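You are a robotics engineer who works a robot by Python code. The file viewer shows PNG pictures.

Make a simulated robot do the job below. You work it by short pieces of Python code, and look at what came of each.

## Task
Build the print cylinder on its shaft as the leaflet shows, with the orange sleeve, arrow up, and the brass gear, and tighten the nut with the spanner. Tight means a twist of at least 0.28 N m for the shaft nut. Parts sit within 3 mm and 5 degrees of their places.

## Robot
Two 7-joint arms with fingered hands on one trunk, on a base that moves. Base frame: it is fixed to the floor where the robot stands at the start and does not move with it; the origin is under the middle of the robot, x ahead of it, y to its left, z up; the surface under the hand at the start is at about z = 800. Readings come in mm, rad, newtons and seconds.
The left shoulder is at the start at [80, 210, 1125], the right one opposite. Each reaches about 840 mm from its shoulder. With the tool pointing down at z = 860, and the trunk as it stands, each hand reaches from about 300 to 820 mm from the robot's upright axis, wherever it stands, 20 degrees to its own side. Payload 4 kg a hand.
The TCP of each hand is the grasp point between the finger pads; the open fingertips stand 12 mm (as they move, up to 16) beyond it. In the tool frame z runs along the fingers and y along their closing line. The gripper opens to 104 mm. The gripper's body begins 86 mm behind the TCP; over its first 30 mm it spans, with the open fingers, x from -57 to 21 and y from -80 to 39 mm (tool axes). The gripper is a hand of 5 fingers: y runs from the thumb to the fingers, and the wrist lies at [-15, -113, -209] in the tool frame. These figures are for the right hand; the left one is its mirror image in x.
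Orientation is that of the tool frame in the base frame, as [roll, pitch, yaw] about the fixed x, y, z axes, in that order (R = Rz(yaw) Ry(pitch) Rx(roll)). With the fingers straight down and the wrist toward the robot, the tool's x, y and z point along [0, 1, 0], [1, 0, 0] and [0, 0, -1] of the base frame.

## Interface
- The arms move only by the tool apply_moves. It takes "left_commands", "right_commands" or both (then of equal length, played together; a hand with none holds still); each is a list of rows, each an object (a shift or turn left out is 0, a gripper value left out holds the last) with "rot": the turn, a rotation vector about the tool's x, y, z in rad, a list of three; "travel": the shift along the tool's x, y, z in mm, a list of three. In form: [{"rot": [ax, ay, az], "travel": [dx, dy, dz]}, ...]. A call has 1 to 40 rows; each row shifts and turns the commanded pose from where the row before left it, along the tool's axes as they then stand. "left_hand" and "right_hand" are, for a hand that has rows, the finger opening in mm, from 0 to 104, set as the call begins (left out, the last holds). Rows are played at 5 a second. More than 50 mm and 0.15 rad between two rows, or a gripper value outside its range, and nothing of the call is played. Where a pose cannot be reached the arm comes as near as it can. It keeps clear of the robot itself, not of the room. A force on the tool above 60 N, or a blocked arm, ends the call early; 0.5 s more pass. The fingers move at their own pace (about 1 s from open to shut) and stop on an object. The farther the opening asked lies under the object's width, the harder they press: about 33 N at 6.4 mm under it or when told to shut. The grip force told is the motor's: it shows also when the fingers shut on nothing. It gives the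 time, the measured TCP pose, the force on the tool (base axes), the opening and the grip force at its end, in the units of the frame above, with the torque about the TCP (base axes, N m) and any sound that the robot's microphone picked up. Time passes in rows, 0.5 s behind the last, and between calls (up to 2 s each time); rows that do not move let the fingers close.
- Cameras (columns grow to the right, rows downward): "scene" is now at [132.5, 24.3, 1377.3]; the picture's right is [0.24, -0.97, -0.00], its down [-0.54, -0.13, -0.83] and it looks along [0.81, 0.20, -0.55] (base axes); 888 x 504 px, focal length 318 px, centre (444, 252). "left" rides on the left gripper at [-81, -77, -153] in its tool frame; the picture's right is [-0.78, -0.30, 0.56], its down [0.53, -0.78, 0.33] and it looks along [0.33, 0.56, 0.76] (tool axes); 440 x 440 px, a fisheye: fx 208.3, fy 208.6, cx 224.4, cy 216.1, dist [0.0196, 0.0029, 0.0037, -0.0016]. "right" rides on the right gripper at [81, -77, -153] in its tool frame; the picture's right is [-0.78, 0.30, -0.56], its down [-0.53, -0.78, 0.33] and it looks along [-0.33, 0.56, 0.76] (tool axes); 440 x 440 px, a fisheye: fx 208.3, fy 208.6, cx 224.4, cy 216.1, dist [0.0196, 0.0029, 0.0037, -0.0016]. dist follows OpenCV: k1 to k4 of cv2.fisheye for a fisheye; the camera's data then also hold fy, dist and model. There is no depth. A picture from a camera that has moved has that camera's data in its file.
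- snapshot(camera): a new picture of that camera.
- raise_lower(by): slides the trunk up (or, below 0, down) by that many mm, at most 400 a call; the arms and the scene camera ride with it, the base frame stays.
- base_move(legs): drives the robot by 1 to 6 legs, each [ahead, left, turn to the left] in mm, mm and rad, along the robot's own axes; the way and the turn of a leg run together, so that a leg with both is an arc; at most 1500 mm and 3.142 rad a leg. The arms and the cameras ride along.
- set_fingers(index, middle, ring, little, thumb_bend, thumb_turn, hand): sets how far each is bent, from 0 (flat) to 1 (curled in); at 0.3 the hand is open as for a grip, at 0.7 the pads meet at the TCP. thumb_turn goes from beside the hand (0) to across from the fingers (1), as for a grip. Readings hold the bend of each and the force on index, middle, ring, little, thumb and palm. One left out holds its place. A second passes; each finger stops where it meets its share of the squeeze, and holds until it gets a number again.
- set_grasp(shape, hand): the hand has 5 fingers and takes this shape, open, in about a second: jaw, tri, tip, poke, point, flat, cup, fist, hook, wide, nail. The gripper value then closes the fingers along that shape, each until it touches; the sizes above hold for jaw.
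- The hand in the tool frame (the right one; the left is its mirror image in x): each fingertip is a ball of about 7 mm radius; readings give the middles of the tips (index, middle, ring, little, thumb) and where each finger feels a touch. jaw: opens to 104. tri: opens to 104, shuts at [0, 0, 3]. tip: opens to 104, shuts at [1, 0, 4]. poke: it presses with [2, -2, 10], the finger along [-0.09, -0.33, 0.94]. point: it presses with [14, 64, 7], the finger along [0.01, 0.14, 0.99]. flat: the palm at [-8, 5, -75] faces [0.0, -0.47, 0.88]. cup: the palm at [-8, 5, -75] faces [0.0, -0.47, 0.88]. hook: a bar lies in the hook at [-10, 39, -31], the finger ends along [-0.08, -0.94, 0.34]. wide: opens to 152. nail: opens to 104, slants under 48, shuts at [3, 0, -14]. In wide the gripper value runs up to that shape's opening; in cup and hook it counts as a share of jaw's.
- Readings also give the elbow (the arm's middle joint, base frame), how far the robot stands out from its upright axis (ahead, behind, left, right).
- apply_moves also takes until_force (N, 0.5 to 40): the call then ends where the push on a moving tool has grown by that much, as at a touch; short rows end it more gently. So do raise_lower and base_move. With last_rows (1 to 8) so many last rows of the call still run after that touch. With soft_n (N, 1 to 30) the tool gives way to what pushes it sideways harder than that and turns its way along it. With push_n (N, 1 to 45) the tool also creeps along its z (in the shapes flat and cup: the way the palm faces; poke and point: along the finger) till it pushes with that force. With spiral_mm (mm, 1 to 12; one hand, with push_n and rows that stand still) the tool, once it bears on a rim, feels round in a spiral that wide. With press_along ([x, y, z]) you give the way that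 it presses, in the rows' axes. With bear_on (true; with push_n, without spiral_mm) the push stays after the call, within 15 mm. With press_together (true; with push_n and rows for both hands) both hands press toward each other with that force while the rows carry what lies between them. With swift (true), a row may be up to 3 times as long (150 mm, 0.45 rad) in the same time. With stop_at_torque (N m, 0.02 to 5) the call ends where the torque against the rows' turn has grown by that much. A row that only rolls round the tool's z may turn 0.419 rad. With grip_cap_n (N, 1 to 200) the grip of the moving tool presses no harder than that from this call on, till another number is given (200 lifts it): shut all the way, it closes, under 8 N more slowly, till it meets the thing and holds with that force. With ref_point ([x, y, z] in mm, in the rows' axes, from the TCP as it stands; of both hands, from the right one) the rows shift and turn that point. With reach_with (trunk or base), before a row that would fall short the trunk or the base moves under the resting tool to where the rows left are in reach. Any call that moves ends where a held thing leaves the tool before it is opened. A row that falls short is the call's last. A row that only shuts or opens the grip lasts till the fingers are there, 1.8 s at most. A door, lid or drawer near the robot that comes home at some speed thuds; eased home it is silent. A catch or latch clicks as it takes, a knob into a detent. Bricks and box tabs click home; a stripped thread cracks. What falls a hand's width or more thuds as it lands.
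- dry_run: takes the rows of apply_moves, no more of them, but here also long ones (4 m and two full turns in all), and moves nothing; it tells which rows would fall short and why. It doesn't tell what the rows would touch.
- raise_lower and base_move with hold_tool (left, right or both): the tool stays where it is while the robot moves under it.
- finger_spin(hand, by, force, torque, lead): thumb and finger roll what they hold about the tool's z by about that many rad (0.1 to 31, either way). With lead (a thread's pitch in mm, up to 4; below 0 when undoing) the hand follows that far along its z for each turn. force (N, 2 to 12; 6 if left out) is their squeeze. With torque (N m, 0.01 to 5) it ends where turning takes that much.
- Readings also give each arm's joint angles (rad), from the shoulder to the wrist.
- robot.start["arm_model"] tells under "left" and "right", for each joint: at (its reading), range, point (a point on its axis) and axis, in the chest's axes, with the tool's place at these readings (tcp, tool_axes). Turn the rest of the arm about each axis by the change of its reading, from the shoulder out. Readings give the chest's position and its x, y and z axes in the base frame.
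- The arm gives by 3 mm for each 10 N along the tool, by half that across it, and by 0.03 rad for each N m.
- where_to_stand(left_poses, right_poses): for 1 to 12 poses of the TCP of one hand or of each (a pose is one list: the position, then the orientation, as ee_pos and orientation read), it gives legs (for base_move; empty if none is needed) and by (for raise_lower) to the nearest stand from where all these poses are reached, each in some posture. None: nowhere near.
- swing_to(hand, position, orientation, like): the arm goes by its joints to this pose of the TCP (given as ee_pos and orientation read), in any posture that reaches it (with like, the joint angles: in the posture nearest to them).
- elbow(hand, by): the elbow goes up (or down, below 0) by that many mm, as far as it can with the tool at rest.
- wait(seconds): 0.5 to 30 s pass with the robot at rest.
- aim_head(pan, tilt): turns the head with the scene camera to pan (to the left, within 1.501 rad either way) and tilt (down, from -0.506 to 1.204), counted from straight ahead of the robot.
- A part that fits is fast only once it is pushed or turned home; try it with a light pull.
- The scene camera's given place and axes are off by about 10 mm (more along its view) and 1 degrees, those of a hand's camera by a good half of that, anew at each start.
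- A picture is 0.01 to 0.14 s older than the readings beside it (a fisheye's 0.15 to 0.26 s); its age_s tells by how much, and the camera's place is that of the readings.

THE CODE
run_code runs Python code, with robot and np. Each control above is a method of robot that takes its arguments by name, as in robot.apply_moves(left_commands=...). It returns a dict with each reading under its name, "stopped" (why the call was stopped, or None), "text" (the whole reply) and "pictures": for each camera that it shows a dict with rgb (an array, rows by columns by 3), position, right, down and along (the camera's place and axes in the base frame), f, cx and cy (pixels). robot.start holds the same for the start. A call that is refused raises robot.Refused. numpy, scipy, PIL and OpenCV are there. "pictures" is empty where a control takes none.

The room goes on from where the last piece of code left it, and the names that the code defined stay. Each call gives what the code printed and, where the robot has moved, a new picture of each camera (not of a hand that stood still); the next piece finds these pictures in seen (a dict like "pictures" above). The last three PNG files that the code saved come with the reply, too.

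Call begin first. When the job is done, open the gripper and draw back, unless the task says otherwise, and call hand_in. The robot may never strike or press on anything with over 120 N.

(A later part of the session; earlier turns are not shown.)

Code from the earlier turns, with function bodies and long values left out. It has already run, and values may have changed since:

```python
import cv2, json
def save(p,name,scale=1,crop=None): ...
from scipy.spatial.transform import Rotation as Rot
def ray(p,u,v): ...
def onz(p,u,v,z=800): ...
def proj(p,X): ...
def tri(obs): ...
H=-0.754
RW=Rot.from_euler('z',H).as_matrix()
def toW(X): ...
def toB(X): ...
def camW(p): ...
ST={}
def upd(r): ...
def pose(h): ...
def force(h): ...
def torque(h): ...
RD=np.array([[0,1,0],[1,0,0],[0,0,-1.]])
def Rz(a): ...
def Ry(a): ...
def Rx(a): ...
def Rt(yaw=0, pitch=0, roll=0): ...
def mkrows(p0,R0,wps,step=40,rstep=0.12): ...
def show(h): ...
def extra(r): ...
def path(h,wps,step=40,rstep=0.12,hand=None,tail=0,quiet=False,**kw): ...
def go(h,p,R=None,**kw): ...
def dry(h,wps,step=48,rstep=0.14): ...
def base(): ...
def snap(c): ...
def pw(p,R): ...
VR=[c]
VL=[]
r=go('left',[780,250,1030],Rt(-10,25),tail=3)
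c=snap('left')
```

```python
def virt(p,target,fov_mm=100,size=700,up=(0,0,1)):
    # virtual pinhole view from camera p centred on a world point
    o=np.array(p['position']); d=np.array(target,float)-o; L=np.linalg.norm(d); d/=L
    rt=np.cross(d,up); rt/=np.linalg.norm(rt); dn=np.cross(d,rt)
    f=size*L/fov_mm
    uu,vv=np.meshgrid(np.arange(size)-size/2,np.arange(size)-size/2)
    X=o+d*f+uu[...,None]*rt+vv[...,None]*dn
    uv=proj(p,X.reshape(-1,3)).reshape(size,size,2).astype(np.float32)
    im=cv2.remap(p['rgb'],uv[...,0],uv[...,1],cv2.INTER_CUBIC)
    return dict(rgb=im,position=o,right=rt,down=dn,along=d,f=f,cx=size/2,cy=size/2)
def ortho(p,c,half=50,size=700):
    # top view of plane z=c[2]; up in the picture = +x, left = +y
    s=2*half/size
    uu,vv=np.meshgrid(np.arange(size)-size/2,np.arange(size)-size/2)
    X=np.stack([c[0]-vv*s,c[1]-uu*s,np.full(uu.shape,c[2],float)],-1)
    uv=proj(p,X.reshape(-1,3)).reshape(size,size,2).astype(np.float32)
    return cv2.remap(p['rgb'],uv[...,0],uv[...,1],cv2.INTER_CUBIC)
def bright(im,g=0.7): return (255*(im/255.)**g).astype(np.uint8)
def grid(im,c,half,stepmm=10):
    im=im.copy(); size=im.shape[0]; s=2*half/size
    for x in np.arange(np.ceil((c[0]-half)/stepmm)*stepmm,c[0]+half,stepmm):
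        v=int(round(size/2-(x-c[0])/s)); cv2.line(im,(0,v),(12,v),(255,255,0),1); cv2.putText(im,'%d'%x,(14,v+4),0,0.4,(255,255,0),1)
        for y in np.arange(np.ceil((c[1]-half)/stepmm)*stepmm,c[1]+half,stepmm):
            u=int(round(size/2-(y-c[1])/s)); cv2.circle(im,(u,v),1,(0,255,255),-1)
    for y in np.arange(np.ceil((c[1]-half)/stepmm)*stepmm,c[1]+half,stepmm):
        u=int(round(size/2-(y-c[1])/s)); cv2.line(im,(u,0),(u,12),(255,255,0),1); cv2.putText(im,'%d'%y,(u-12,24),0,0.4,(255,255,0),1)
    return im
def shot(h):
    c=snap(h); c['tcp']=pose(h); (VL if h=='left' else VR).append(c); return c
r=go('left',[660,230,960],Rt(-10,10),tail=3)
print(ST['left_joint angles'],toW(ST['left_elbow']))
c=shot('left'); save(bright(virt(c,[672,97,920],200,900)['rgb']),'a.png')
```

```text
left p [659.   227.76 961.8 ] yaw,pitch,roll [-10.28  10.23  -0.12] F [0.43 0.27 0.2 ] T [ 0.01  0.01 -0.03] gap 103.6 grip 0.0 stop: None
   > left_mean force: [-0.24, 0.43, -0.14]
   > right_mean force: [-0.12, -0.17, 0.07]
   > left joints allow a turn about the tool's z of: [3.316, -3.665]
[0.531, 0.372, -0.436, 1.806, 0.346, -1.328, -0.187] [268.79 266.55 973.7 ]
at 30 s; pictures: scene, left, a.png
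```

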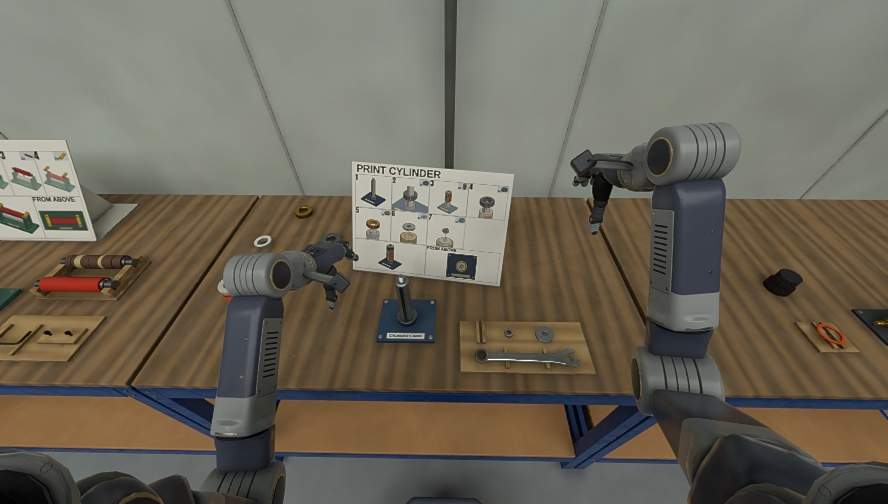

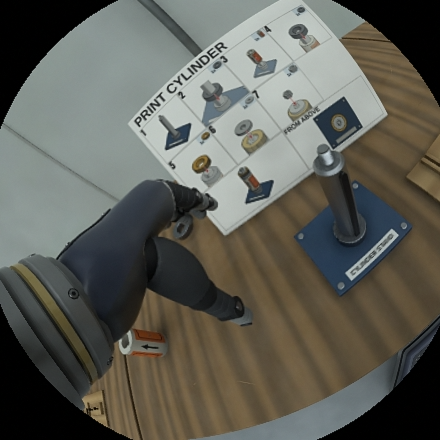

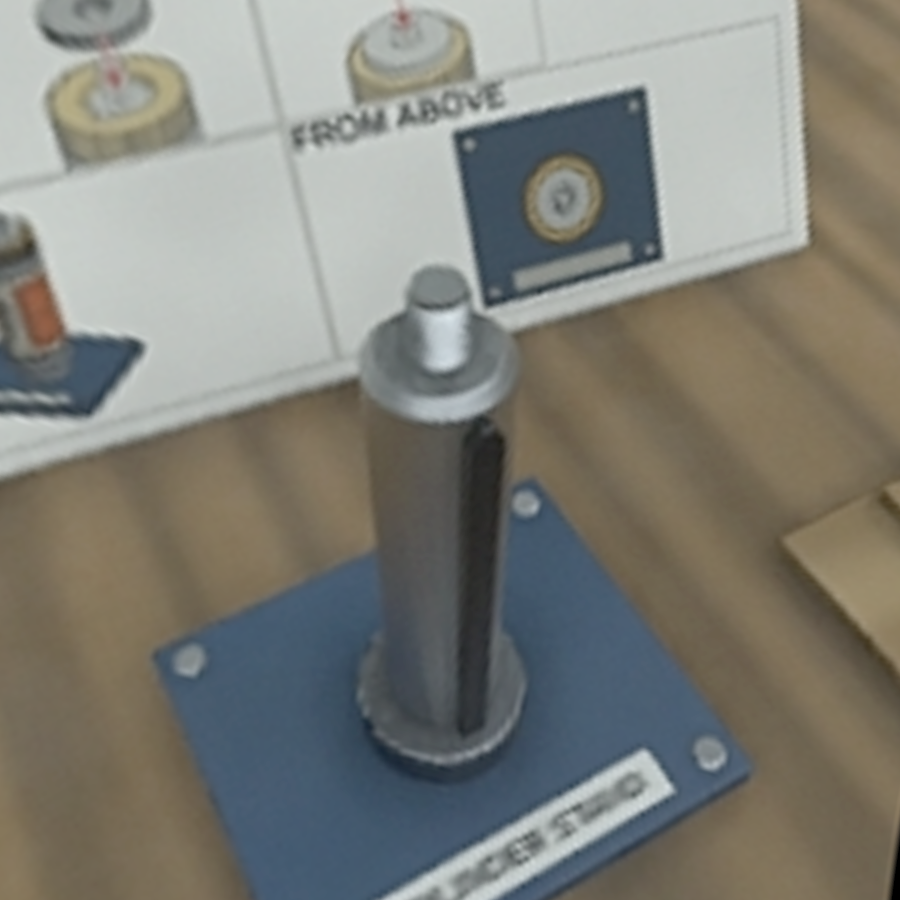

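```python
poses=[([690,220,930],Rt(0,-5)),([600,200,940],Rt(-25,15)),([650,190,1040],Rt(20,0)),([700,150,1050],Rt(-45,0)),([640,110,1060],Rt(-10,10,-15)),([620,260,1000],Rt(-50,20,10))]
for p,R in poses:
    r=go('left',p,R,tail=3,quiet=True); show('left'); print(ST['left_joint angles'],toW(ST['left_elbow']))
    shot('left')
ims=[v['rgb'] for v in VL[-6:]]
save(np.vstack([np.hstack(ims[:3]),np.hstack(ims[3:])]),'a.png')
```

```text
left p [687.88 221.41 930.2 ] yaw,pitch,roll [ 0.04 -5.02  0.35] F [ 0.72  0.54 -1.  ] T [0.02 0.01 0.01] gap 103.6 grip 0.1 stop: None
[0.386, 0.597, -0.487, 1.508, 0.213, -1.478, 0.134] [332.36 279.19 999.1 ]
left p [601.3  199.36 937.6 ] yaw,pitch,roll [-25.14  15.05  -0.24] F [0.93 0.18 0.6 ] T [0. 0. 0.] gap 103.6 grip 0.0 stop: None
[0.667, 0.117, -0.435, 1.934, 0.586, -1.288, -0.606] [203.75 227.56 956.4 ]
left p [ 651.49  191.35 1039.2 ] yaw,pitch,roll [20.29 -0.21  0.  ] F [-0.09 -0.49 -0.3 ] T [ 0.02 -0.01 -0.01] gap 103.6 grip 0.1 stop: None
[0.241, 0.716, -0.497, 1.794, -0.017, -1.887, 0.572] [ 370.37  266.19 1020.1 ]
left p [ 697.79  149.36 1052.2 ] yaw,pitch,roll [-45.31   0.15   0.06] F [0.64 0.19 0.2 ] T [-0.04  0.02  0.01] gap 103.6 grip 0.1 stop: None
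[0.332, 0.918, -0.431, 1.415, 0.773, -1.663, -0.45] [ 406.47  296.39 1060.  ]
left p [ 640.96  110.68 1058.3 ] yaw,pitch,roll [-10.1    9.68 -14.83] F [ 0.34 -0.36 -0.3 ] T [-0.   -0.04  0.  ] gap 103.6 grip 0.1 stop: None
[0.272, 0.569, -0.384, 1.922, 0.438, -1.583, 0.234] [335.17 260.43 997.3 ]
left p [619.79 258.7  999.4 ] yaw,pitch,roll [-49.78  20.47  10.22] F [ 0.7  -0.16 -0.5 ] T [-0.02  0.02  0.02] gap 103.6 grip 0.1 stop: None
[0.721, 0.403, -0.248, 1.766, 1.002, -1.564, -1.059] [268.94 282.74 971.8 ]
at 43 s; pictures: scene, left, a.png
```

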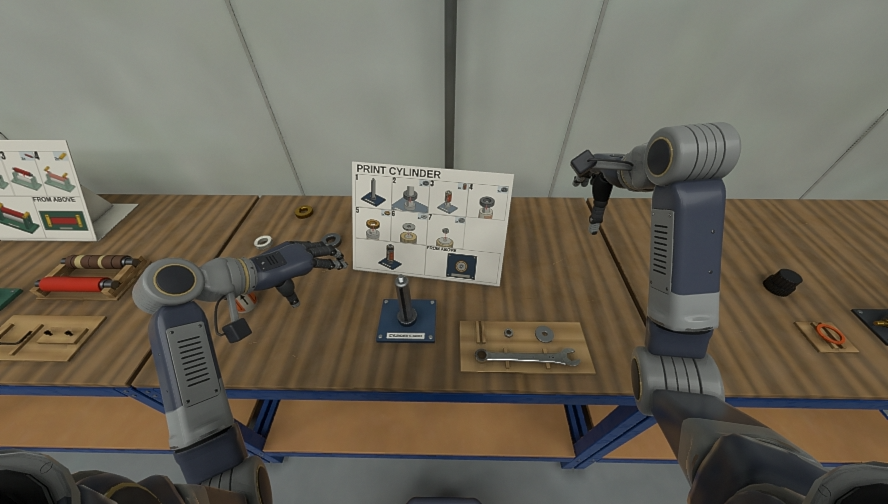

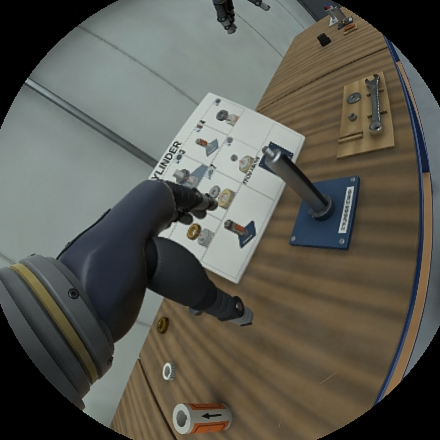

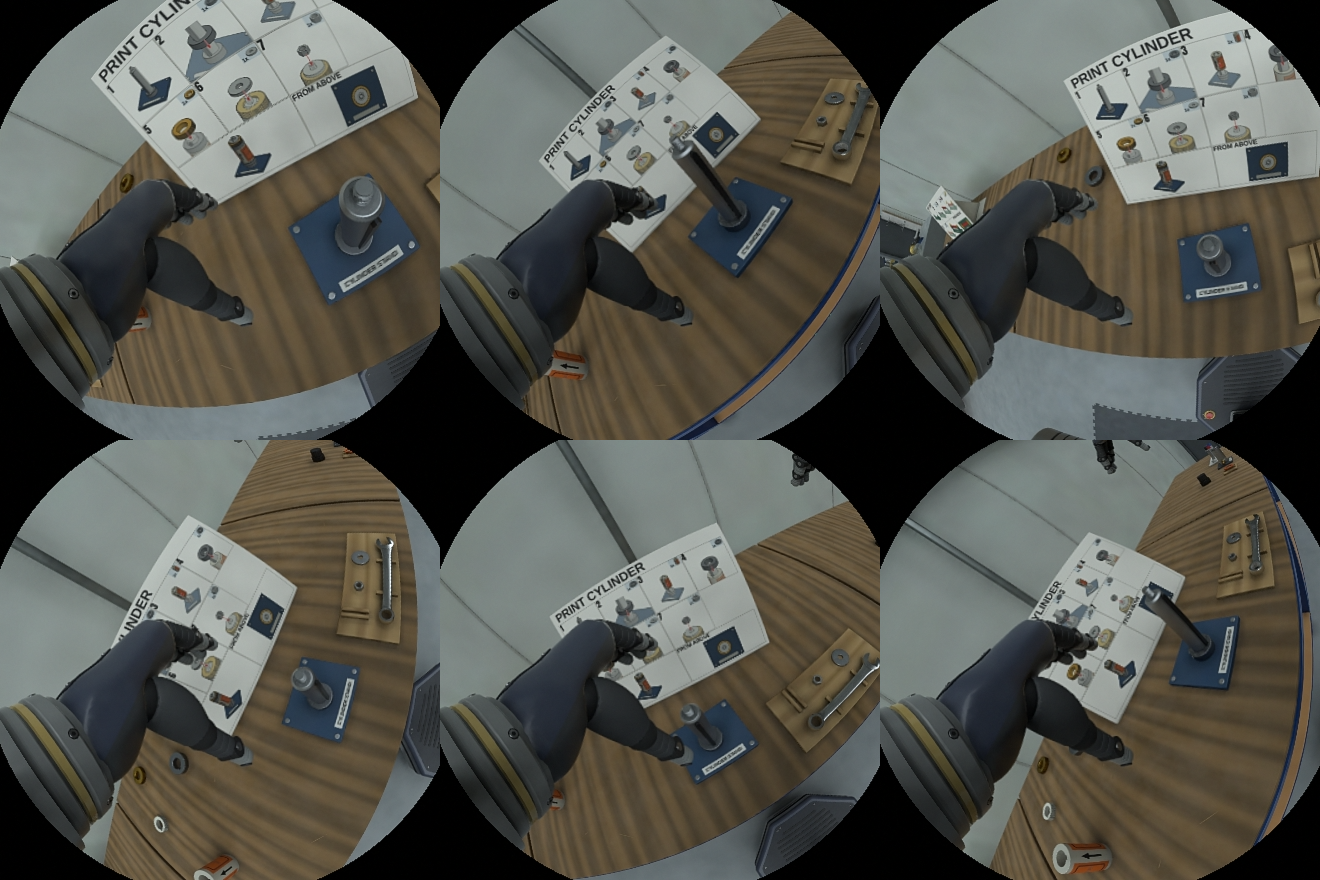

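```python
for v in VL[1:]:
    p,R=v['tcp']; print(R.T@(v['position']-p), R.T@v['along'])
r=go('left',[600,380,1100],Rt(0,5))
poses=[([680,-130,1000],Rt(0,5)),([690,-30,930],Rt(0,-5)),([600,-10,940],Rt(25,15)),([650,0,1040],Rt(-20,0)),([700,30,1050],Rt(45,0)),([620,-60,1000],Rt(50,20,-10)),([650,-230,900],Rt(0,0)),([640,-270,900],Rt(30,10))]
for p,R in poses:
    r=go('right',p,R,tail=3,quiet=True); show('right'); print(ST['right_joint angles'],toW(ST['right_elbow']))
    shot('right')
ims=[v['rgb'] for v in VR[-8:]]
save(np.vstack([np.hstack(ims[:4]),np.hstack(ims[4:])]),'a.png')
```

```text
[ -79.79  -74.84 -153.98] [0.33 0.56 0.76]
[ -80.99  -75.69 -152.95] [0.33 0.55 0.76]
[ -79.7   -78.12 -154.97] [0.34 0.56 0.76]
[ -79.93  -77.19 -154.82] [0.33 0.56 0.76]
[ -80.89  -76.14 -152.28] [0.34 0.55 0.76]
[ -80.46  -77.69 -153.59] [0.33 0.56 0.76]
[ -80.31  -76.84 -153.5 ] [0.33 0.56 0.76]
left p [ 601.04  380.2  1101.5 ] yaw,pitch,roll [ 0.19  4.67 -0.06] F [-0.75 -1.39  0.5 ] T [-0.02 -0.02 -0.01] gap 103.6 grip 0.1 stop: None
   > left joints allow a turn about the tool's z of: [2.269, -0.698]
right p [ 679.51 -130.64 1003.  ] yaw,pitch,roll [-0.09  5.08 -0.12] F [ 0.27 -0.29 -0.3 ] T [ 0.01  0.01 -0.01] gap 103.7 grip 0.0 stop: None
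[0.232, 0.597, -0.525, 1.751, 0.061, -1.567, 0.358] [ 348.42 -252.26 1000.5 ]
right p [690.28 -28.9  926.3 ] yaw,pitch,roll [-0.08 -5.13  0.23] F [ 0.29  0.27 -0.1 ] T [ 0.02  0.03 -0.01] gap 103.7 grip 0.1 stop: None
[-0.014, 0.695, -0.583, 1.374, 0.065, -1.494, 0.599] [ 379.34 -214.03 1017.5 ]
right p [601.07 -10.6  942.7 ] yaw,pitch,roll [25.35 14.87 -0.06] F [ 0.27 -0.29  0.2 ] T [-0.03  0.   -0.03] gap 103.7 grip 0.0 stop: None
[0.227, 0.187, -0.702, 1.911, 0.047, -1.145, 0.098] [ 242.17 -229.53  961.3 ]
right p [ 648.15   -0.69 1040.  ] yaw,pitch,roll [-20.27   0.03   0.06] F [-0.5  -0.06  0.  ] T [-0.01  0.    0.  ] gap 103.7 grip 0.1 stop: None
[-0.241, 0.855, -0.524, 1.536, -0.173, -1.958, 0.948] [ 410.71 -163.45 1045.9 ]
right p [ 700.81   31.61 1048.3 ] yaw,pitch,roll [45.05 -0.15  0.17] F [0.16 0.56 0.1 ] T [-0.   -0.01  0.03] gap 103.7 grip 0.1 stop: None
[-0.047, 0.972, -0.459, 1.309, 0.569, -1.538, -0.145] [ 436.44 -204.72 1073.9 ]
right p [ 621.4   -61.61 1000.3 ] yaw,pitch,roll [ 50.05  20.19 -10.26] F [-0.37 -0.48  0.4 ] T [-0.01  0.   -0.01] gap 103.7 grip 0.1 stop: None
[0.325, 0.281, -0.456, 1.951, 0.583, -1.271, -0.607] [ 259.65 -238.36  964.1 ]
right p [ 647.12 -229.52  903.5 ] yaw,pitch,roll [-0.16 -0.09 -0.06] F [-0.22 -0.35  0.3 ] T [0.02 0.03 0.01] gap 103.7 grip 0.1 stop: None
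[0.374, 0.316, -0.307, 1.71, 0.119, -1.363, -0.019] [ 271.91 -242.21  966.2 ]
right p [ 641.54 -269.6   898.6 ] yaw,pitch,roll [30.38 10.23  0.  ] F [ 0.14 -0.15 -0.9 ] T [-0.01 -0.01 -0.02] gap 103.7 grip 0.1 stop: None
[0.661, 0.325, -0.258, 1.592, 0.719, -1.36, -0.862] [ 260.98 -258.92  965.5 ]
at 61 s; pictures: scene, right, left, a.png
```

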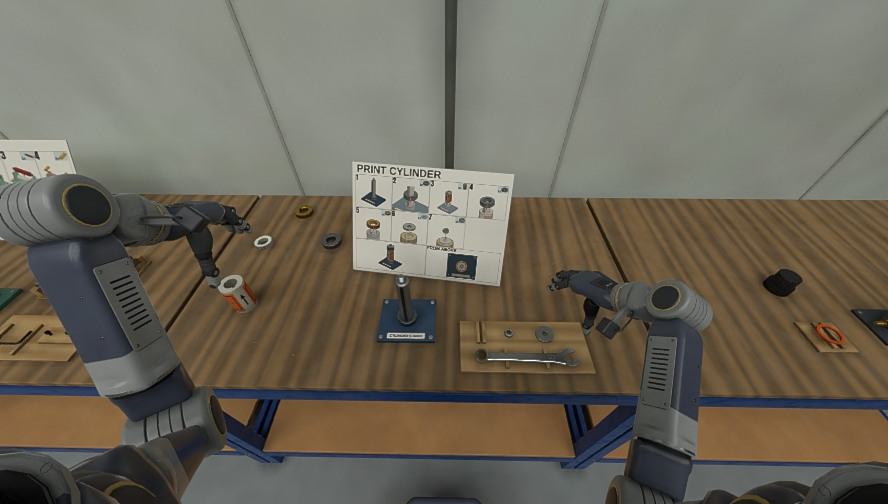

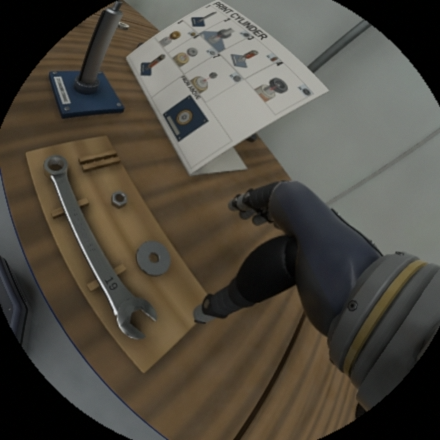

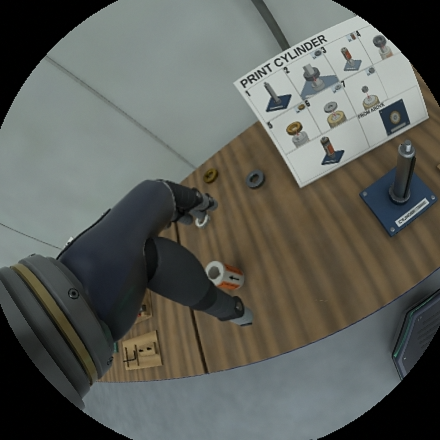

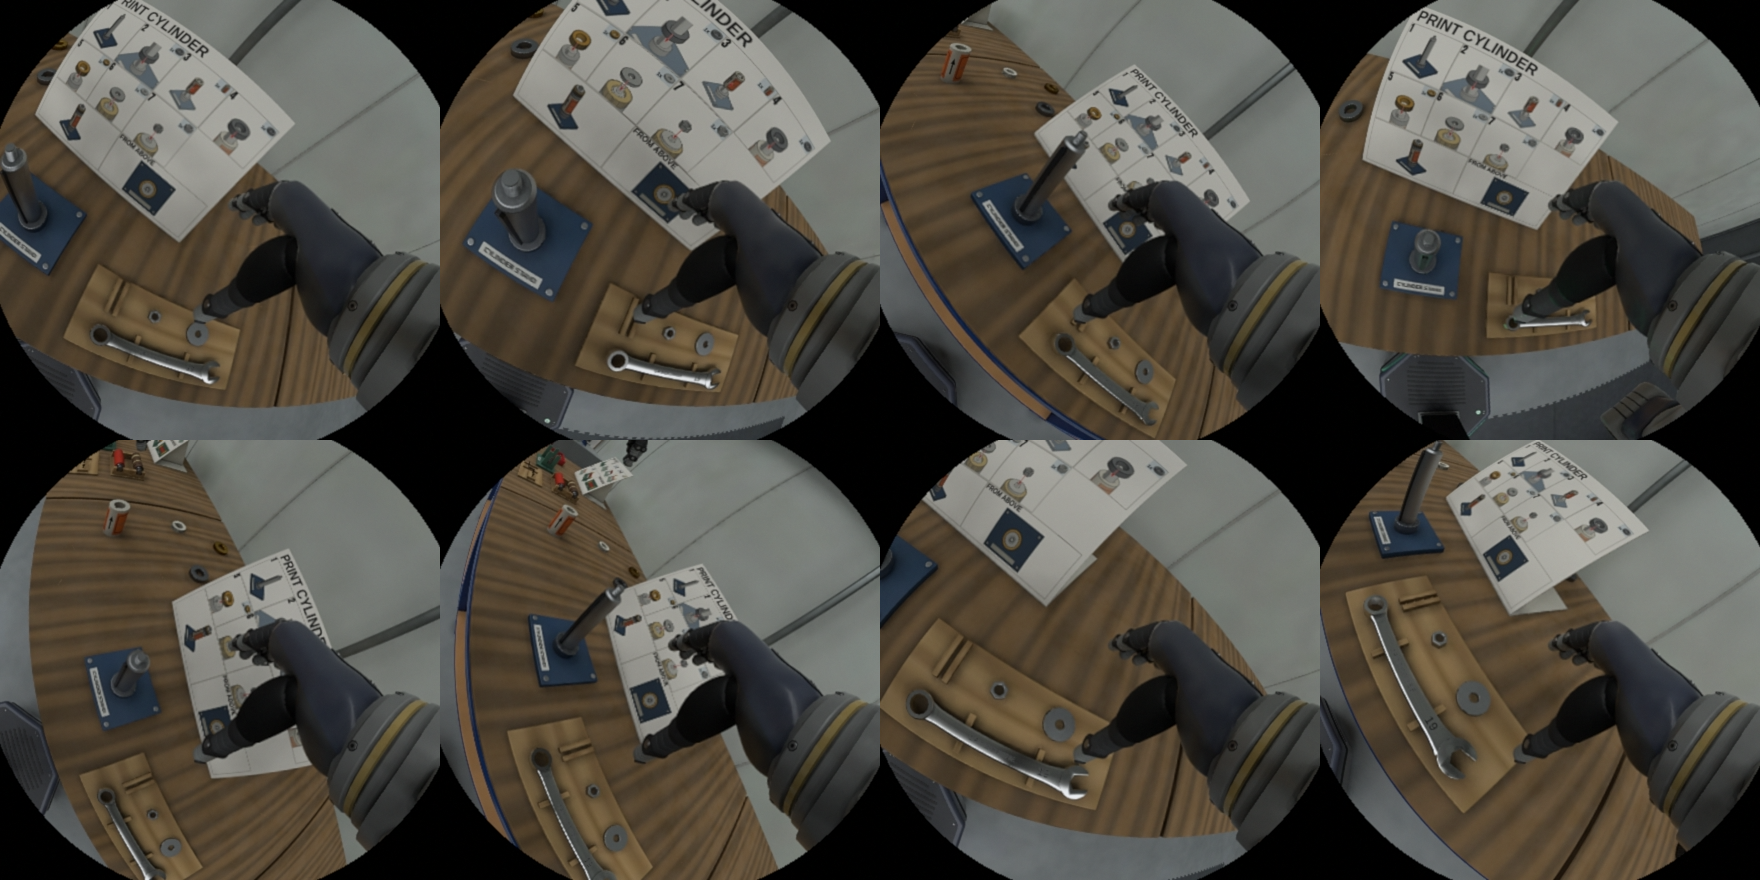

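```python
from scipy.optimize import least_squares
def plane_img(p,o,e1,e2,w,h,s):
    uu,vv=np.meshgrid(np.arange(w),np.arange(h))
    X=o+uu[...,None]*s*e1+vv[...,None]*s*e2
    uv=proj(p,X.reshape(-1,3)).reshape(h,w,2).astype(np.float32)
    return cv2.remap(p['rgb'],uv[...,0],uv[...,1],cv2.INTER_CUBIC)
TL,_=tri([(VL[1],128,123),(VL[2],91,78),(VL[4],184,79),(VL[3],99,160)]);print(TL,_)
BL,_=tri([(VL[1],224,236),(VL[4],247,204),(VL[3],192,252),(VL[7],238,283)]);print(BL,_)
BR,_=tri([(VL[1],387,114),(VL[2],417,98),(VL[5],297,146),(VL[6],329,203)]);print(BR,_)
e1=(BR-BL)/np.linalg.norm(BR-BL); e2=BL-TL; e2-=e1*(e2@e1); e2/=np.linalg.norm(e2)
print(np.linalg.norm(BR-BL),np.linalg.norm(BL-TL))
ims=[plane_img(v,TL-10*e1-10*e2,e1,e2,440,320,1) for v in VL[:8]+VR[1:5]]
save(np.vstack([np.hstack(ims[i:i+4]) for i in(0,4,8)]),'a.png')
ims=[ortho(v,[675,97,810],90,360) for v in VL[1:8]+VR[1:6]]
save(np.vstack([np.hstack(ims[i:i+4]) for i in(0,4,8)]),'b.png')
```

```text
[ 975.03  259.77 1067.25] [array([-0.6,  0.4]), array([ 0.1, -1.6]), array([0.2, 0.5]), array([0.3, 0.3])]
[821.95 276.05 811.66] [array([1.4, 0.1]), array([1. , 0.7]), array([-0.9, -0.4]), array([-1.6,  0.9])]
[ 773.21 -134.83  809.29] [array([0.8, 0.2]), array([ 0.6, -2. ]), array([0.2, 2.8]), array([ 0.5, -1.2])]
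413.7729811793876 298.3687830821844
at 61 s; pictures: a.png, b.png
```

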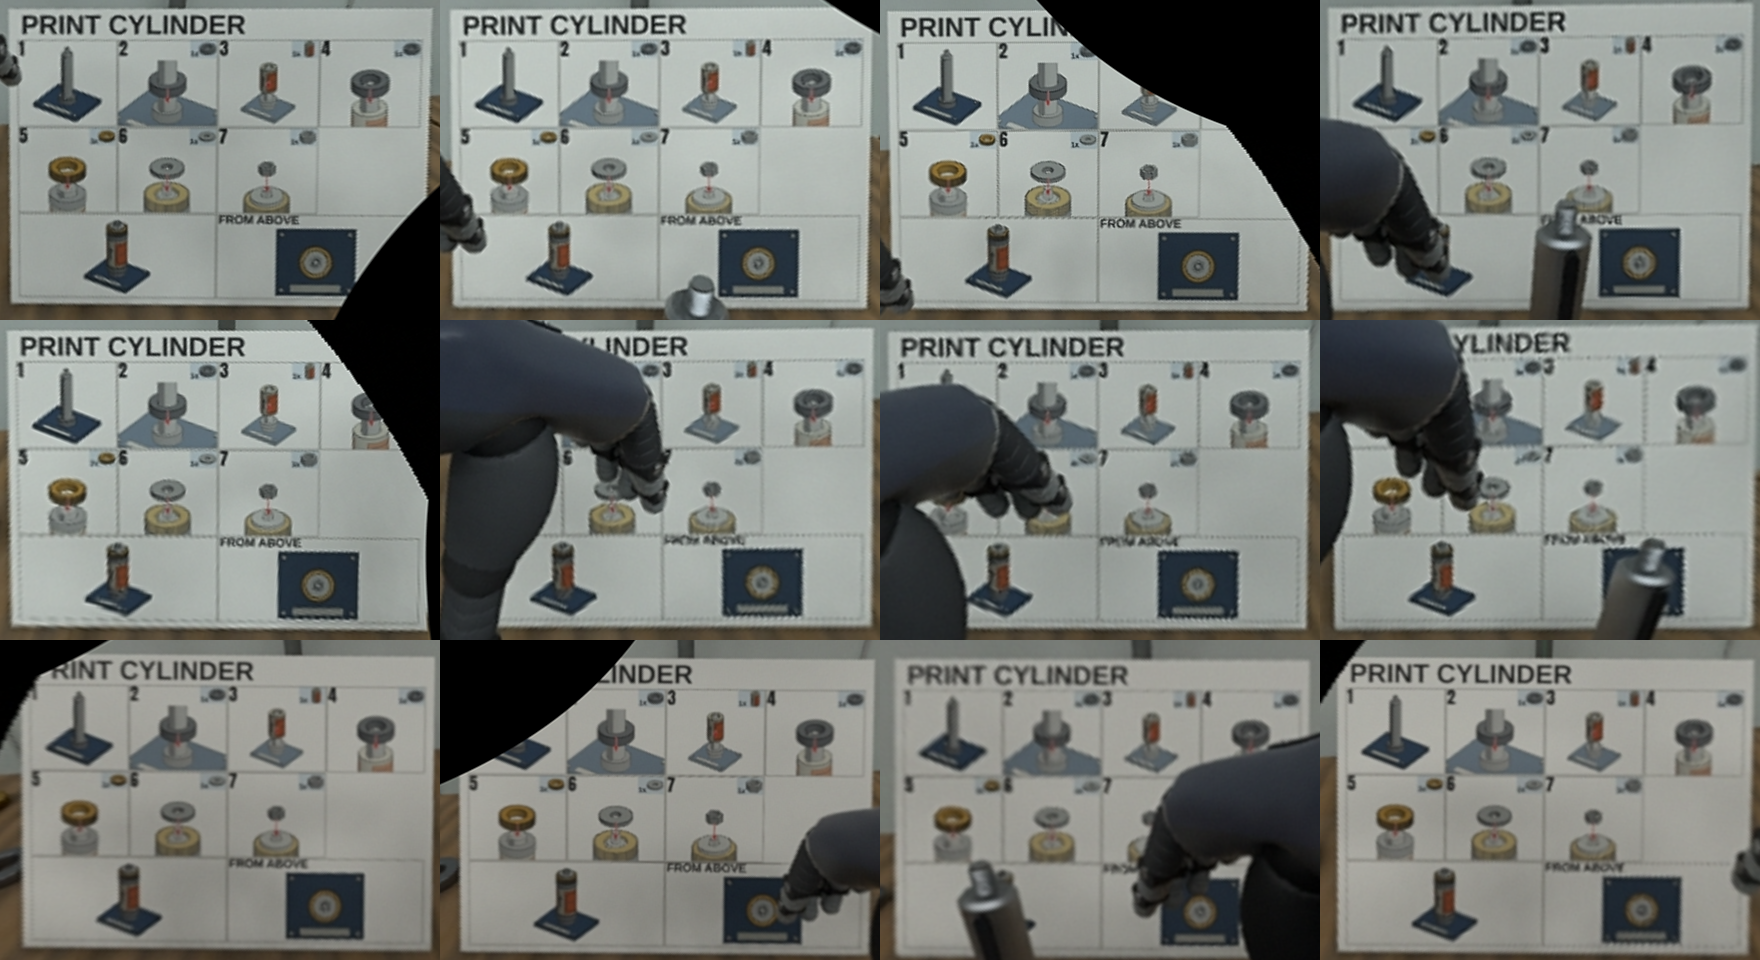

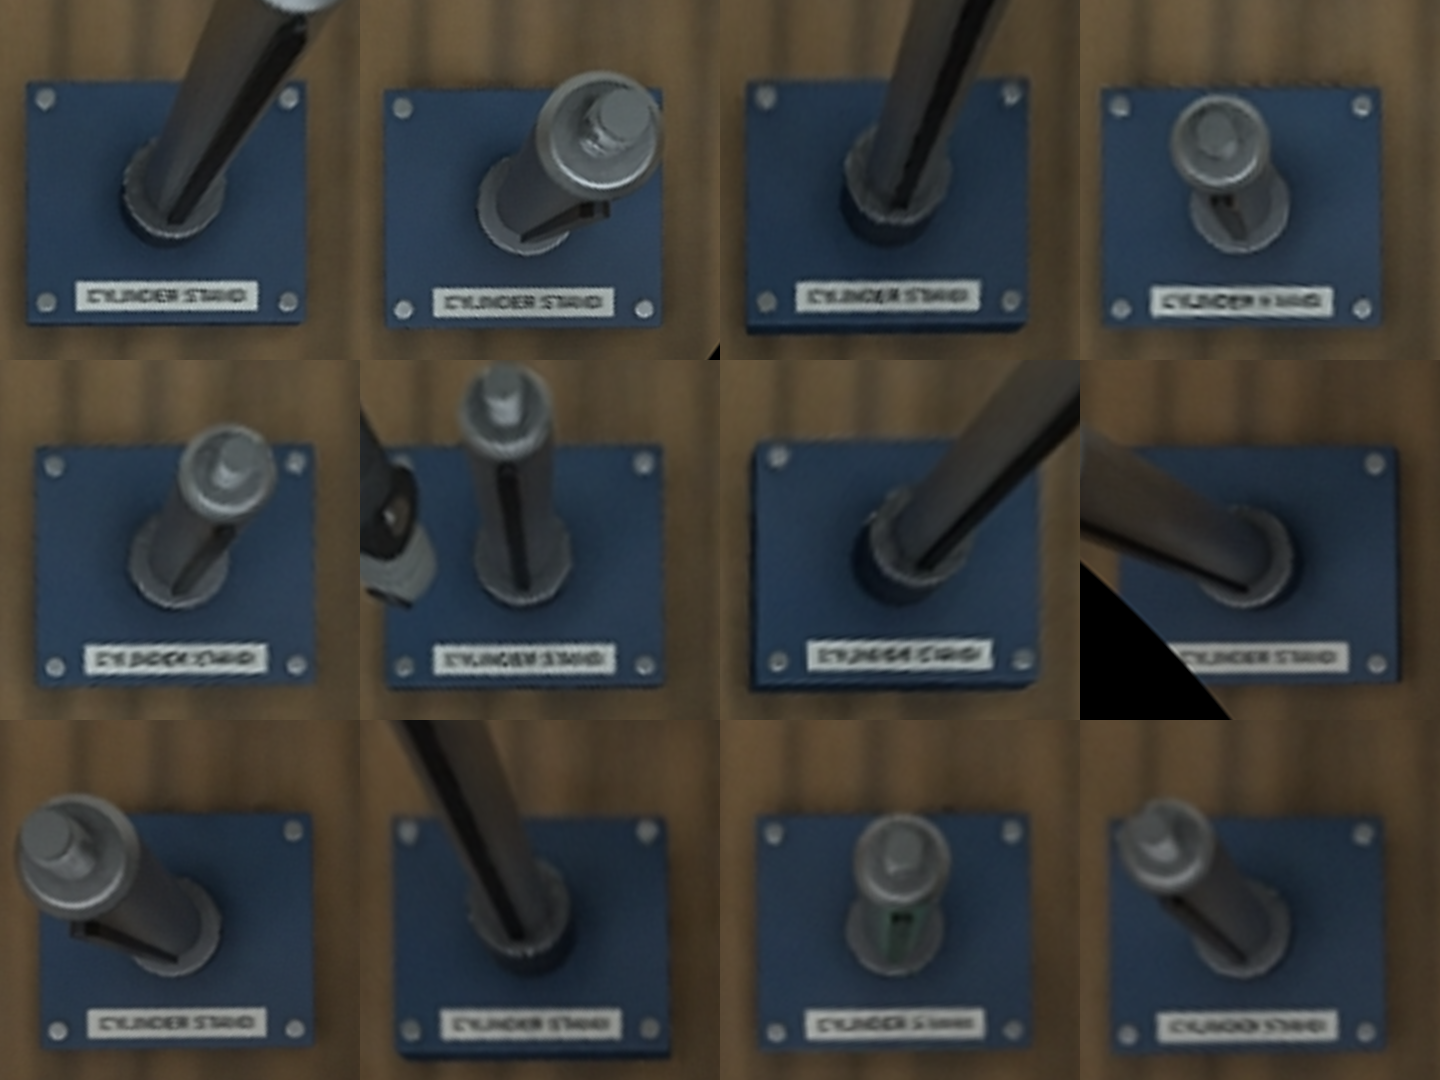

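```python
def gray(im): return cv2.cvtColor(im,cv2.COLOR_RGB2GRAY).astype(np.float32)
def match(ref,im,u,v,hw,srch):
    T=ref[v-hw:v+hw+1,u-hw:u+hw+1]
    u0,v0=max(u-hw-srch,0),max(v-hw-srch,0)
    S=im[v0:v+hw+srch+1,u0:u+hw+srch+1]
    m=cv2.matchTemplate(S,T,cv2.TM_CCOEFF_NORMED)
    j,i=np.unravel_index(m.argmax(),m.shape)
    if not(0<j<m.shape[0]-1 and 0<i<m.shape[1]-1): return None
    dx=0.5*(m[j,i-1]-m[j,i+1])/(m[j,i-1]-2*m[j,i]+m[j,i+1]); dy=0.5*(m[j-1,i]-m[j+1,i])/(m[j-1,i]-2*m[j,i]+m[j+1,i])
    return u0+i+dx+hw,v0+j+dy+hw,m[j,i]
views=[('left',v) for v in VL[:8]]+[('right',v) for v in VR[1:9]]
obs=[];pts=[]
oL=TL-30*e1-30*e2
LI=[cv2.GaussianBlur(gray(plane_img(v,oL,e1,e2,480,360,1)),(0,0),1.0) for h,v in views]
feat=[(40,25),(120,25),(225,25),(68,100),(170,85),(268,85),(370,88),(68,175),(167,185),(266,185),(118,245),(118,275),(315,262),(255,220),(290,240),(340,285),(210,50),(310,50),(410,50),(305,138),(210,138),(110,138)]
for (u,v) in feat:
    u+=20;v+=20
    ref=LI[1] if not(u>270 and v>270) or True else LI[4]
    k=len(pts); pts.append(oL+u*e1+v*e2)
    for i,(h,vw) in enumerate(views):
        m=match(ref,LI[i],u,v,17,14)
        if m and m[2]>0.9: obs.append((i,k,*proj(vw,oL+m[0]*e1+m[1]*e2)[0]))
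cS=np.array([675,97,811.]); ex=np.array([0,-1,0.]); ey=np.array([-1,0,0.]); oS=cS-100*ex-100*ey
SI=[cv2.GaussianBlur(gray(plane_img(v,oS,ex,ey,400,400,0.5)),(0,0),1.5) for h,v in views]
for (u,v,hw) in [(40,105,13),(282,105,13),(42,309,13),(283,309,13),(88,302,22),(238,302,22)]:
    u+=20;v+=20
    k=len(pts); pts.append(oS+u*.5*ex+v*.5*ey)
    for i,(h,vw) in enumerate(views):
        m=match(SI[4],SI[i],u,v,hw,24)
        if m and m[2]>0.85: obs.append((i,k,*proj(vw,oS+m[0]*.5*ex+m[1]*.5*ey)[0]))
print(len(obs),np.bincount([o[0] for o in obs]),np.bincount([o[1] for o in obs]))
def corr(p,x):
    q=dict(p); M=np.stack([p['right'],p['down'],p['along']],1); U,_,Vt=np.linalg.svd(M); M=U@Vt
    q['position']=p['position']+M@x[:3]; M=M@Rot.from_rotvec(x[3:6]).as_matrix()
    q['right'],q['down'],q['along']=M.T; return q
def BA(views,obs,pts,sp=0.8,sr=0.002):
    obs=np.array(obs); nv=len(views); npt=len(pts)
    def res(x):
        he={'left':x[:6],'right':x[6:12]}; dv=x[12:12+6*nv].reshape(nv,6); X=x[12+6*nv:].reshape(npt,3)
        out=[]
        for i,(h,v) in enumerate(views):
            o=obs[obs[:,0]==i]
            if len(o)==0: continue
            q=corr(corr(v,dv[i]),he[h]); out.append(((proj(q,X[o[:,1].astype(int)])-o[:,2:])/0.25).ravel())
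        out.append((dv/np.array([sp]*3+[sr]*3)).ravel())
        out.append(x[:12]/np.array(([5]*3+[.012]*3)*2))
        return np.concatenate(out)
    x0=np.concatenate([np.zeros(12+6*nv),np.ravel(pts)])
    s=least_squares(res,x0,loss='soft_l1',f_scale=2,x_scale='jac')
    rr=res(s.x)[:2*len(obs)]*0.25
    print('px rms',np.sqrt(np.mean(rr**2)),'med',np.median(abs(rr)))
    C=np.linalg.inv(s.jac.T@s.jac); sd=np.sqrt(np.diag(C))
    return s.x[:12],s.x[12:12+6*nv].reshape(nv,6),s.x[12+6*nv:].reshape(npt,3),sd
he,dv,XP,sd=BA(views,obs,pts)
sc=np.array([1,1,1,57.3,57.3,57.3])
print(he.reshape(2,6)*sc,sd[:12].reshape(2,6)*sc); print(dv*sc); print(XP[-6:],sd[-18:])
```

```text
350 [22 28 21 24 26 19 23 20 26 24 21 28 14 18 12 24] [ 9 11 11 11 13 12 11 12 11 13 13 13 14 14 15 13 11 12 12 14 12 12 10 13 14 15 14 15]
px rms 0.6195370486193874 med 0.051283607593518354
[[ 2.76 -2.05 -3.9  -0.62  0.23  0.18]
 [-1.3  -1.6  -9.28 -0.26  0.55 -0.21]] [[1.05 0.91 1.24 0.11 0.1  0.11]
 [1.11 0.87 1.24 0.11 0.1  0.11]]
[[ 0.42  0.54 -0.93 -0.03  0.09 -0.11]
 [ 0.04  1.24 -1.19 -0.02 -0.01 -0.05]
 [-0.45 -0.31 -0.28 -0.06 -0.01  0.01]
 [ 0.53 -0.83  0.82 -0.02  0.08  0.03]
 [-0.26  0.09  0.38 -0.09 -0.08  0.03]
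 [-0.26  0.04  0.39  0.04 -0.04  0.14]
 [ 0.37 -0.76  0.52  0.13 -0.   -0.06]
 [-0.31  0.06 -0.04  0.04 -0.02  0.02]
 [-0.71  0.87 -0.88  0.03 -0.18 -0.22]
 [-0.02 -0.38  0.25 -0.09 -0.1  -0.05]
 [ 0.19 -0.42  0.3  -0.01  0.01 -0.02]
 [ 0.19  0.02 -0.69  0.05  0.06  0.  ]
 [ 0.83 -0.07 -0.34 -0.05  0.08  0.1 ]
 [ 0.01 -0.38 -0.   -0.04  0.03  0.04]
 [-0.61 -0.23  1.49  0.12  0.14  0.18]
 [ 0.08  0.66 -0.07 -0.   -0.04 -0.06]]
[[706.55 162.21 814.57]
 [707.81  41.84 813.61]
 [605.71 161.   813.57]
 [606.12  40.97 813.16]
 [609.05 138.41 812.56]
 [609.47  63.46 812.54]] [0.76 0.75 1.36 0.71 0.73 1.33 0.72 0.75 1.31 0.68 0.74 1.31 0.71 0.74 1.31 0.68 0.74 1.3 ]
at 61 s; pictures: none, as the robot has not moved
```

```python
HE={'left':he[:6],'right':he[6:]}
def resid(o):
    h,v=views[int(o[0])]; q=corr(corr(v,dv[int(o[0])]),HE[h]); return np.linalg.norm(proj(q,XP[int(o[1])])[0]-o[2:])
obs2=[o for o in obs if resid(np.array(o))<0.5]; print(len(obs),len(obs2))
he,dv,XP,sd=BA(views,obs2,XP,0.7,0.002); HE={'left':he[:6],'right':he[6:]}
print(he.reshape(2,6)*sc); print(XP[-6:])
CV=[corr(corr(v,dv[i]),HE[h]) for i,(h,v) in enumerate(views)]
# refined leaflet plane
Lp=XP[:22]; cL=Lp.mean(0); U,S_,Vt=np.linalg.svd(Lp-cL); nL=Vt[2]; print('plane res',(Lp-cL)@nL)
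f1=e1-nL*(e1@nL); f1/=np.linalg.norm(f1); f2=np.cross(nL,f1); f2*=np.sign(f2@e2)
oL2=oL-nL*((oL-cL)@nL)
REFL=cv2.GaussianBlur(gray(plane_img(CV[1],oL2,f1,f2,480,360,1)),(0,0),1.0)
oS2=np.array([656.5,101.5,812.5])-100*ex-100*ey
REFS=cv2.GaussianBlur(gray(plane_img(CV[4],oS2,ex,ey,400,400,.5)),(0,0),1.5)
FL=[(int(round((X-oL2)@f1)),int(round((X-oL2)@f2))) for X in XP[:22]]
FS=[(int(round((X-oS2)@ex*2)),int(round((X-oS2)@ey*2)),hw) for X,hw in zip(XP[22:],[13]*4+[22]*2)]
def locate(p,h=None,srch=10,verbose=True,sp=0.8,sr=0.002):
    q=corr(p,HE[h]) if h in HE else dict(p)
    q0=q
    for it in range(2):
        A=cv2.GaussianBlur(gray(plane_img(q,oL2,f1,f2,480,360,1)),(0,0),1.0); B=cv2.GaussianBlur(gray(plane_img(q,oS2,ex,ey,400,400,.5)),(0,0),1.5)
        X=[];UV=[]
        for u,v in FL:
            m=match(REFL,A,u,v,17,srch)
            if m and m[2]>0.88: X.append(oL2+u*f1+v*f2); UV.append(proj(q,oL2+m[0]*f1+m[1]*f2)[0])
        for u,v,hw in FS:
            m=match(REFS,B,u,v,hw,2*srch)
            if m and m[2]>0.85: X.append(oS2+u*.5*ex+v*.5*ey); UV.append(proj(q,oS2+m[0]*.5*ex+m[1]*.5*ey)[0])
        if len(X)<4:
            if verbose: print('locate: too few',len(X))
            return q0
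        X=np.array(X);UV=np.array(UV)
        f=lambda x:np.concatenate([((proj(corr(q0,x),X)-UV)/0.15).ravel(),x/np.array([sp]*3+[sr]*3)])
        s=least_squares(f,np.zeros(6),loss='cauchy',f_scale=3,x_scale=[1,1,1,.003,.003,.003]); q=corr(q0,s.x)
    if verbose: print('locate n',len(X),'med',np.median(abs(proj(q,X)-UV)).round(2),'d',s.x*sc)
    q['d']=s.x
    return q
def overlay(v,polys,col=(0,255,0),g=0.7):
    im=bright(v['rgb'],g).copy()
    for P in polys:
        uv=proj(v,np.array(P,float))
        if len(uv)==1: cv2.drawMarker(im,tuple(np.round(uv[0]).astype(int)),col,cv2.MARKER_CROSS,8)
        else: cv2.polylines(im,[np.round(uv*16).astype(np.int32)],False,col,1,cv2.LINE_AA,4)
    return im
def circ(c,r,R=np.eye(3),n=60):
    a=np.linspace(0,2*np.pi,n+1); return np.array(c,float)+np.stack([r*np.cos(a),r*np.sin(a),0*a],1)@R.T
SH=np.array([656.5,101.5])
ims=[]
for i in (1,2,3,7,9,10):
    v=virt(CV[i],[*SH,965],70,560); ims.append(overlay(v,[circ([*SH,z],r) for z,r in[(985,6),(965,15)]]))
save(np.vstack([np.hstack(ims[:3]),np.hstack(ims[3:])]),'a.png')
```

```text
350 344
px rms 0.08000425679131888 med 0.04828108140985421
[[ 2.86 -2.04 -4.09 -0.61  0.21  0.17]
 [-0.89 -1.56 -9.58 -0.27  0.52 -0.23]]
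[[706.81 162.15 814.35]
 [707.65  41.82 813.87]
 [605.54 160.93 813.63]
 [606.22  40.87 813.18]
 [609.03 138.29 812.33]
 [609.47  63.3  812.25]]
plane res [ 0.24 -0.07 -0.22 -0.39  0.2  -0.01 -0.18 -0.07 -0.14  0.09  0.02 -0.05 -0.01 -0.07 -0.33  0.26  0.06  0.03 -0.02  0.18  0.26  0.22]
at 61 s; pictures: a.png
```

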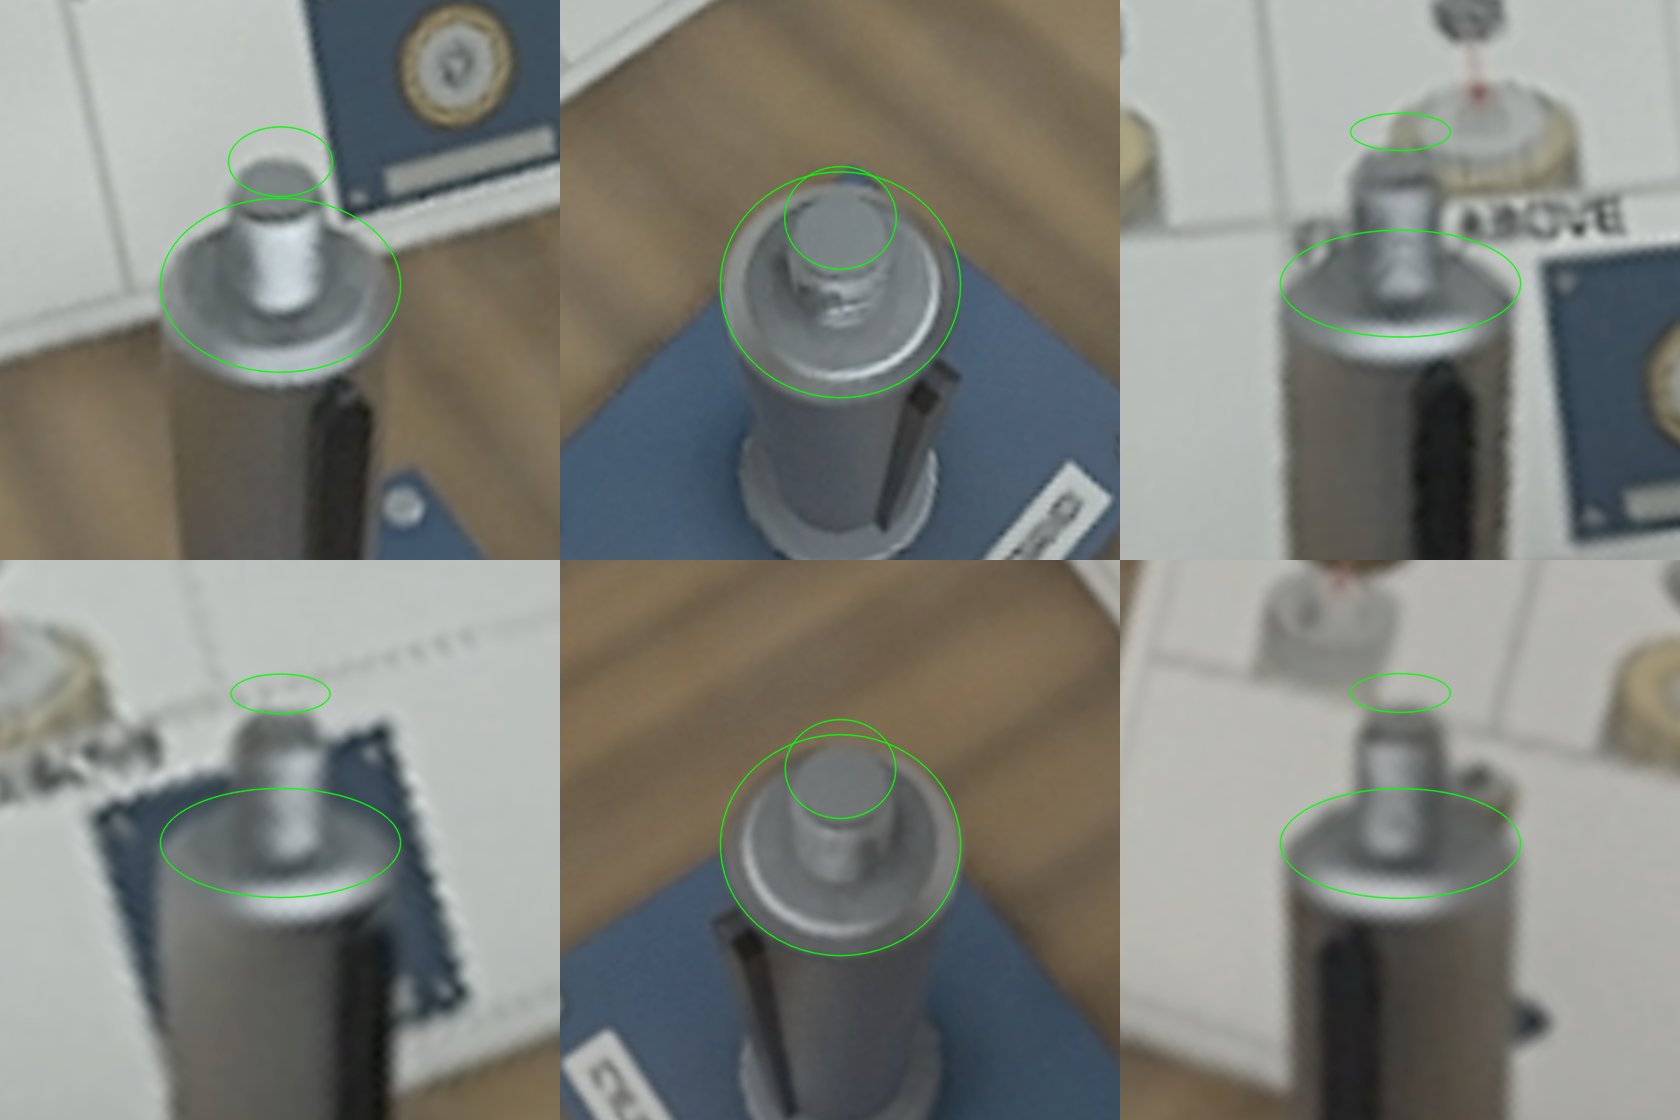

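```python
VV=[virt(CV[i],[*SH,965],70,560) for i in (1,2,3,7,9,10)]
print(tri([(VV[0],275,188),(VV[1],842-560,231),(VV[2],1397-1120,165),(VV[3],278,730-560),(VV[4],842-560,783-560),(VV[5],1400-1120,725-560)]))
SH=np.array([656.7,101.7])
def shaftmodel(ka=180.5):
    P=[circ([*SH,z],r) for z,r in[(980.6,5.2),(965,12),(961.5,14.7),(830,23)]]
    K=Rz(ka); c=np.array([*SH,0])
    for r in(14.5,19):
        P.append([c+K@np.array(x) for x in [(r,-3,830),(r,-3,954),(r,0,958),(r,3,954),(r,3,830)]])
    return P
ims=[overlay(virt(CV[i],[*SH,960],60,560),shaftmodel()) for i in (1,2,3,11,9,10)]
save(np.vstack([np.hstack(ims[:3]),np.hstack(ims[3:])]),'a.png')
ims=[overlay(virt(CV[i],[*SH,830],90,560),shaftmodel()) for i in (1,3,10)]
save(np.hstack(ims[:3]),'b.png')
```

```text
(array([656.78, 101.65, 980.41]), [array([2.8, 0.6]), array([-4.7,  1.1]), array([1.1, 0.6]), array([-0.4, -2.8]), array([-0.8,  0.8]), array([-0.2,  1. ])])
at 61 s; pictures: a.png, b.png
```

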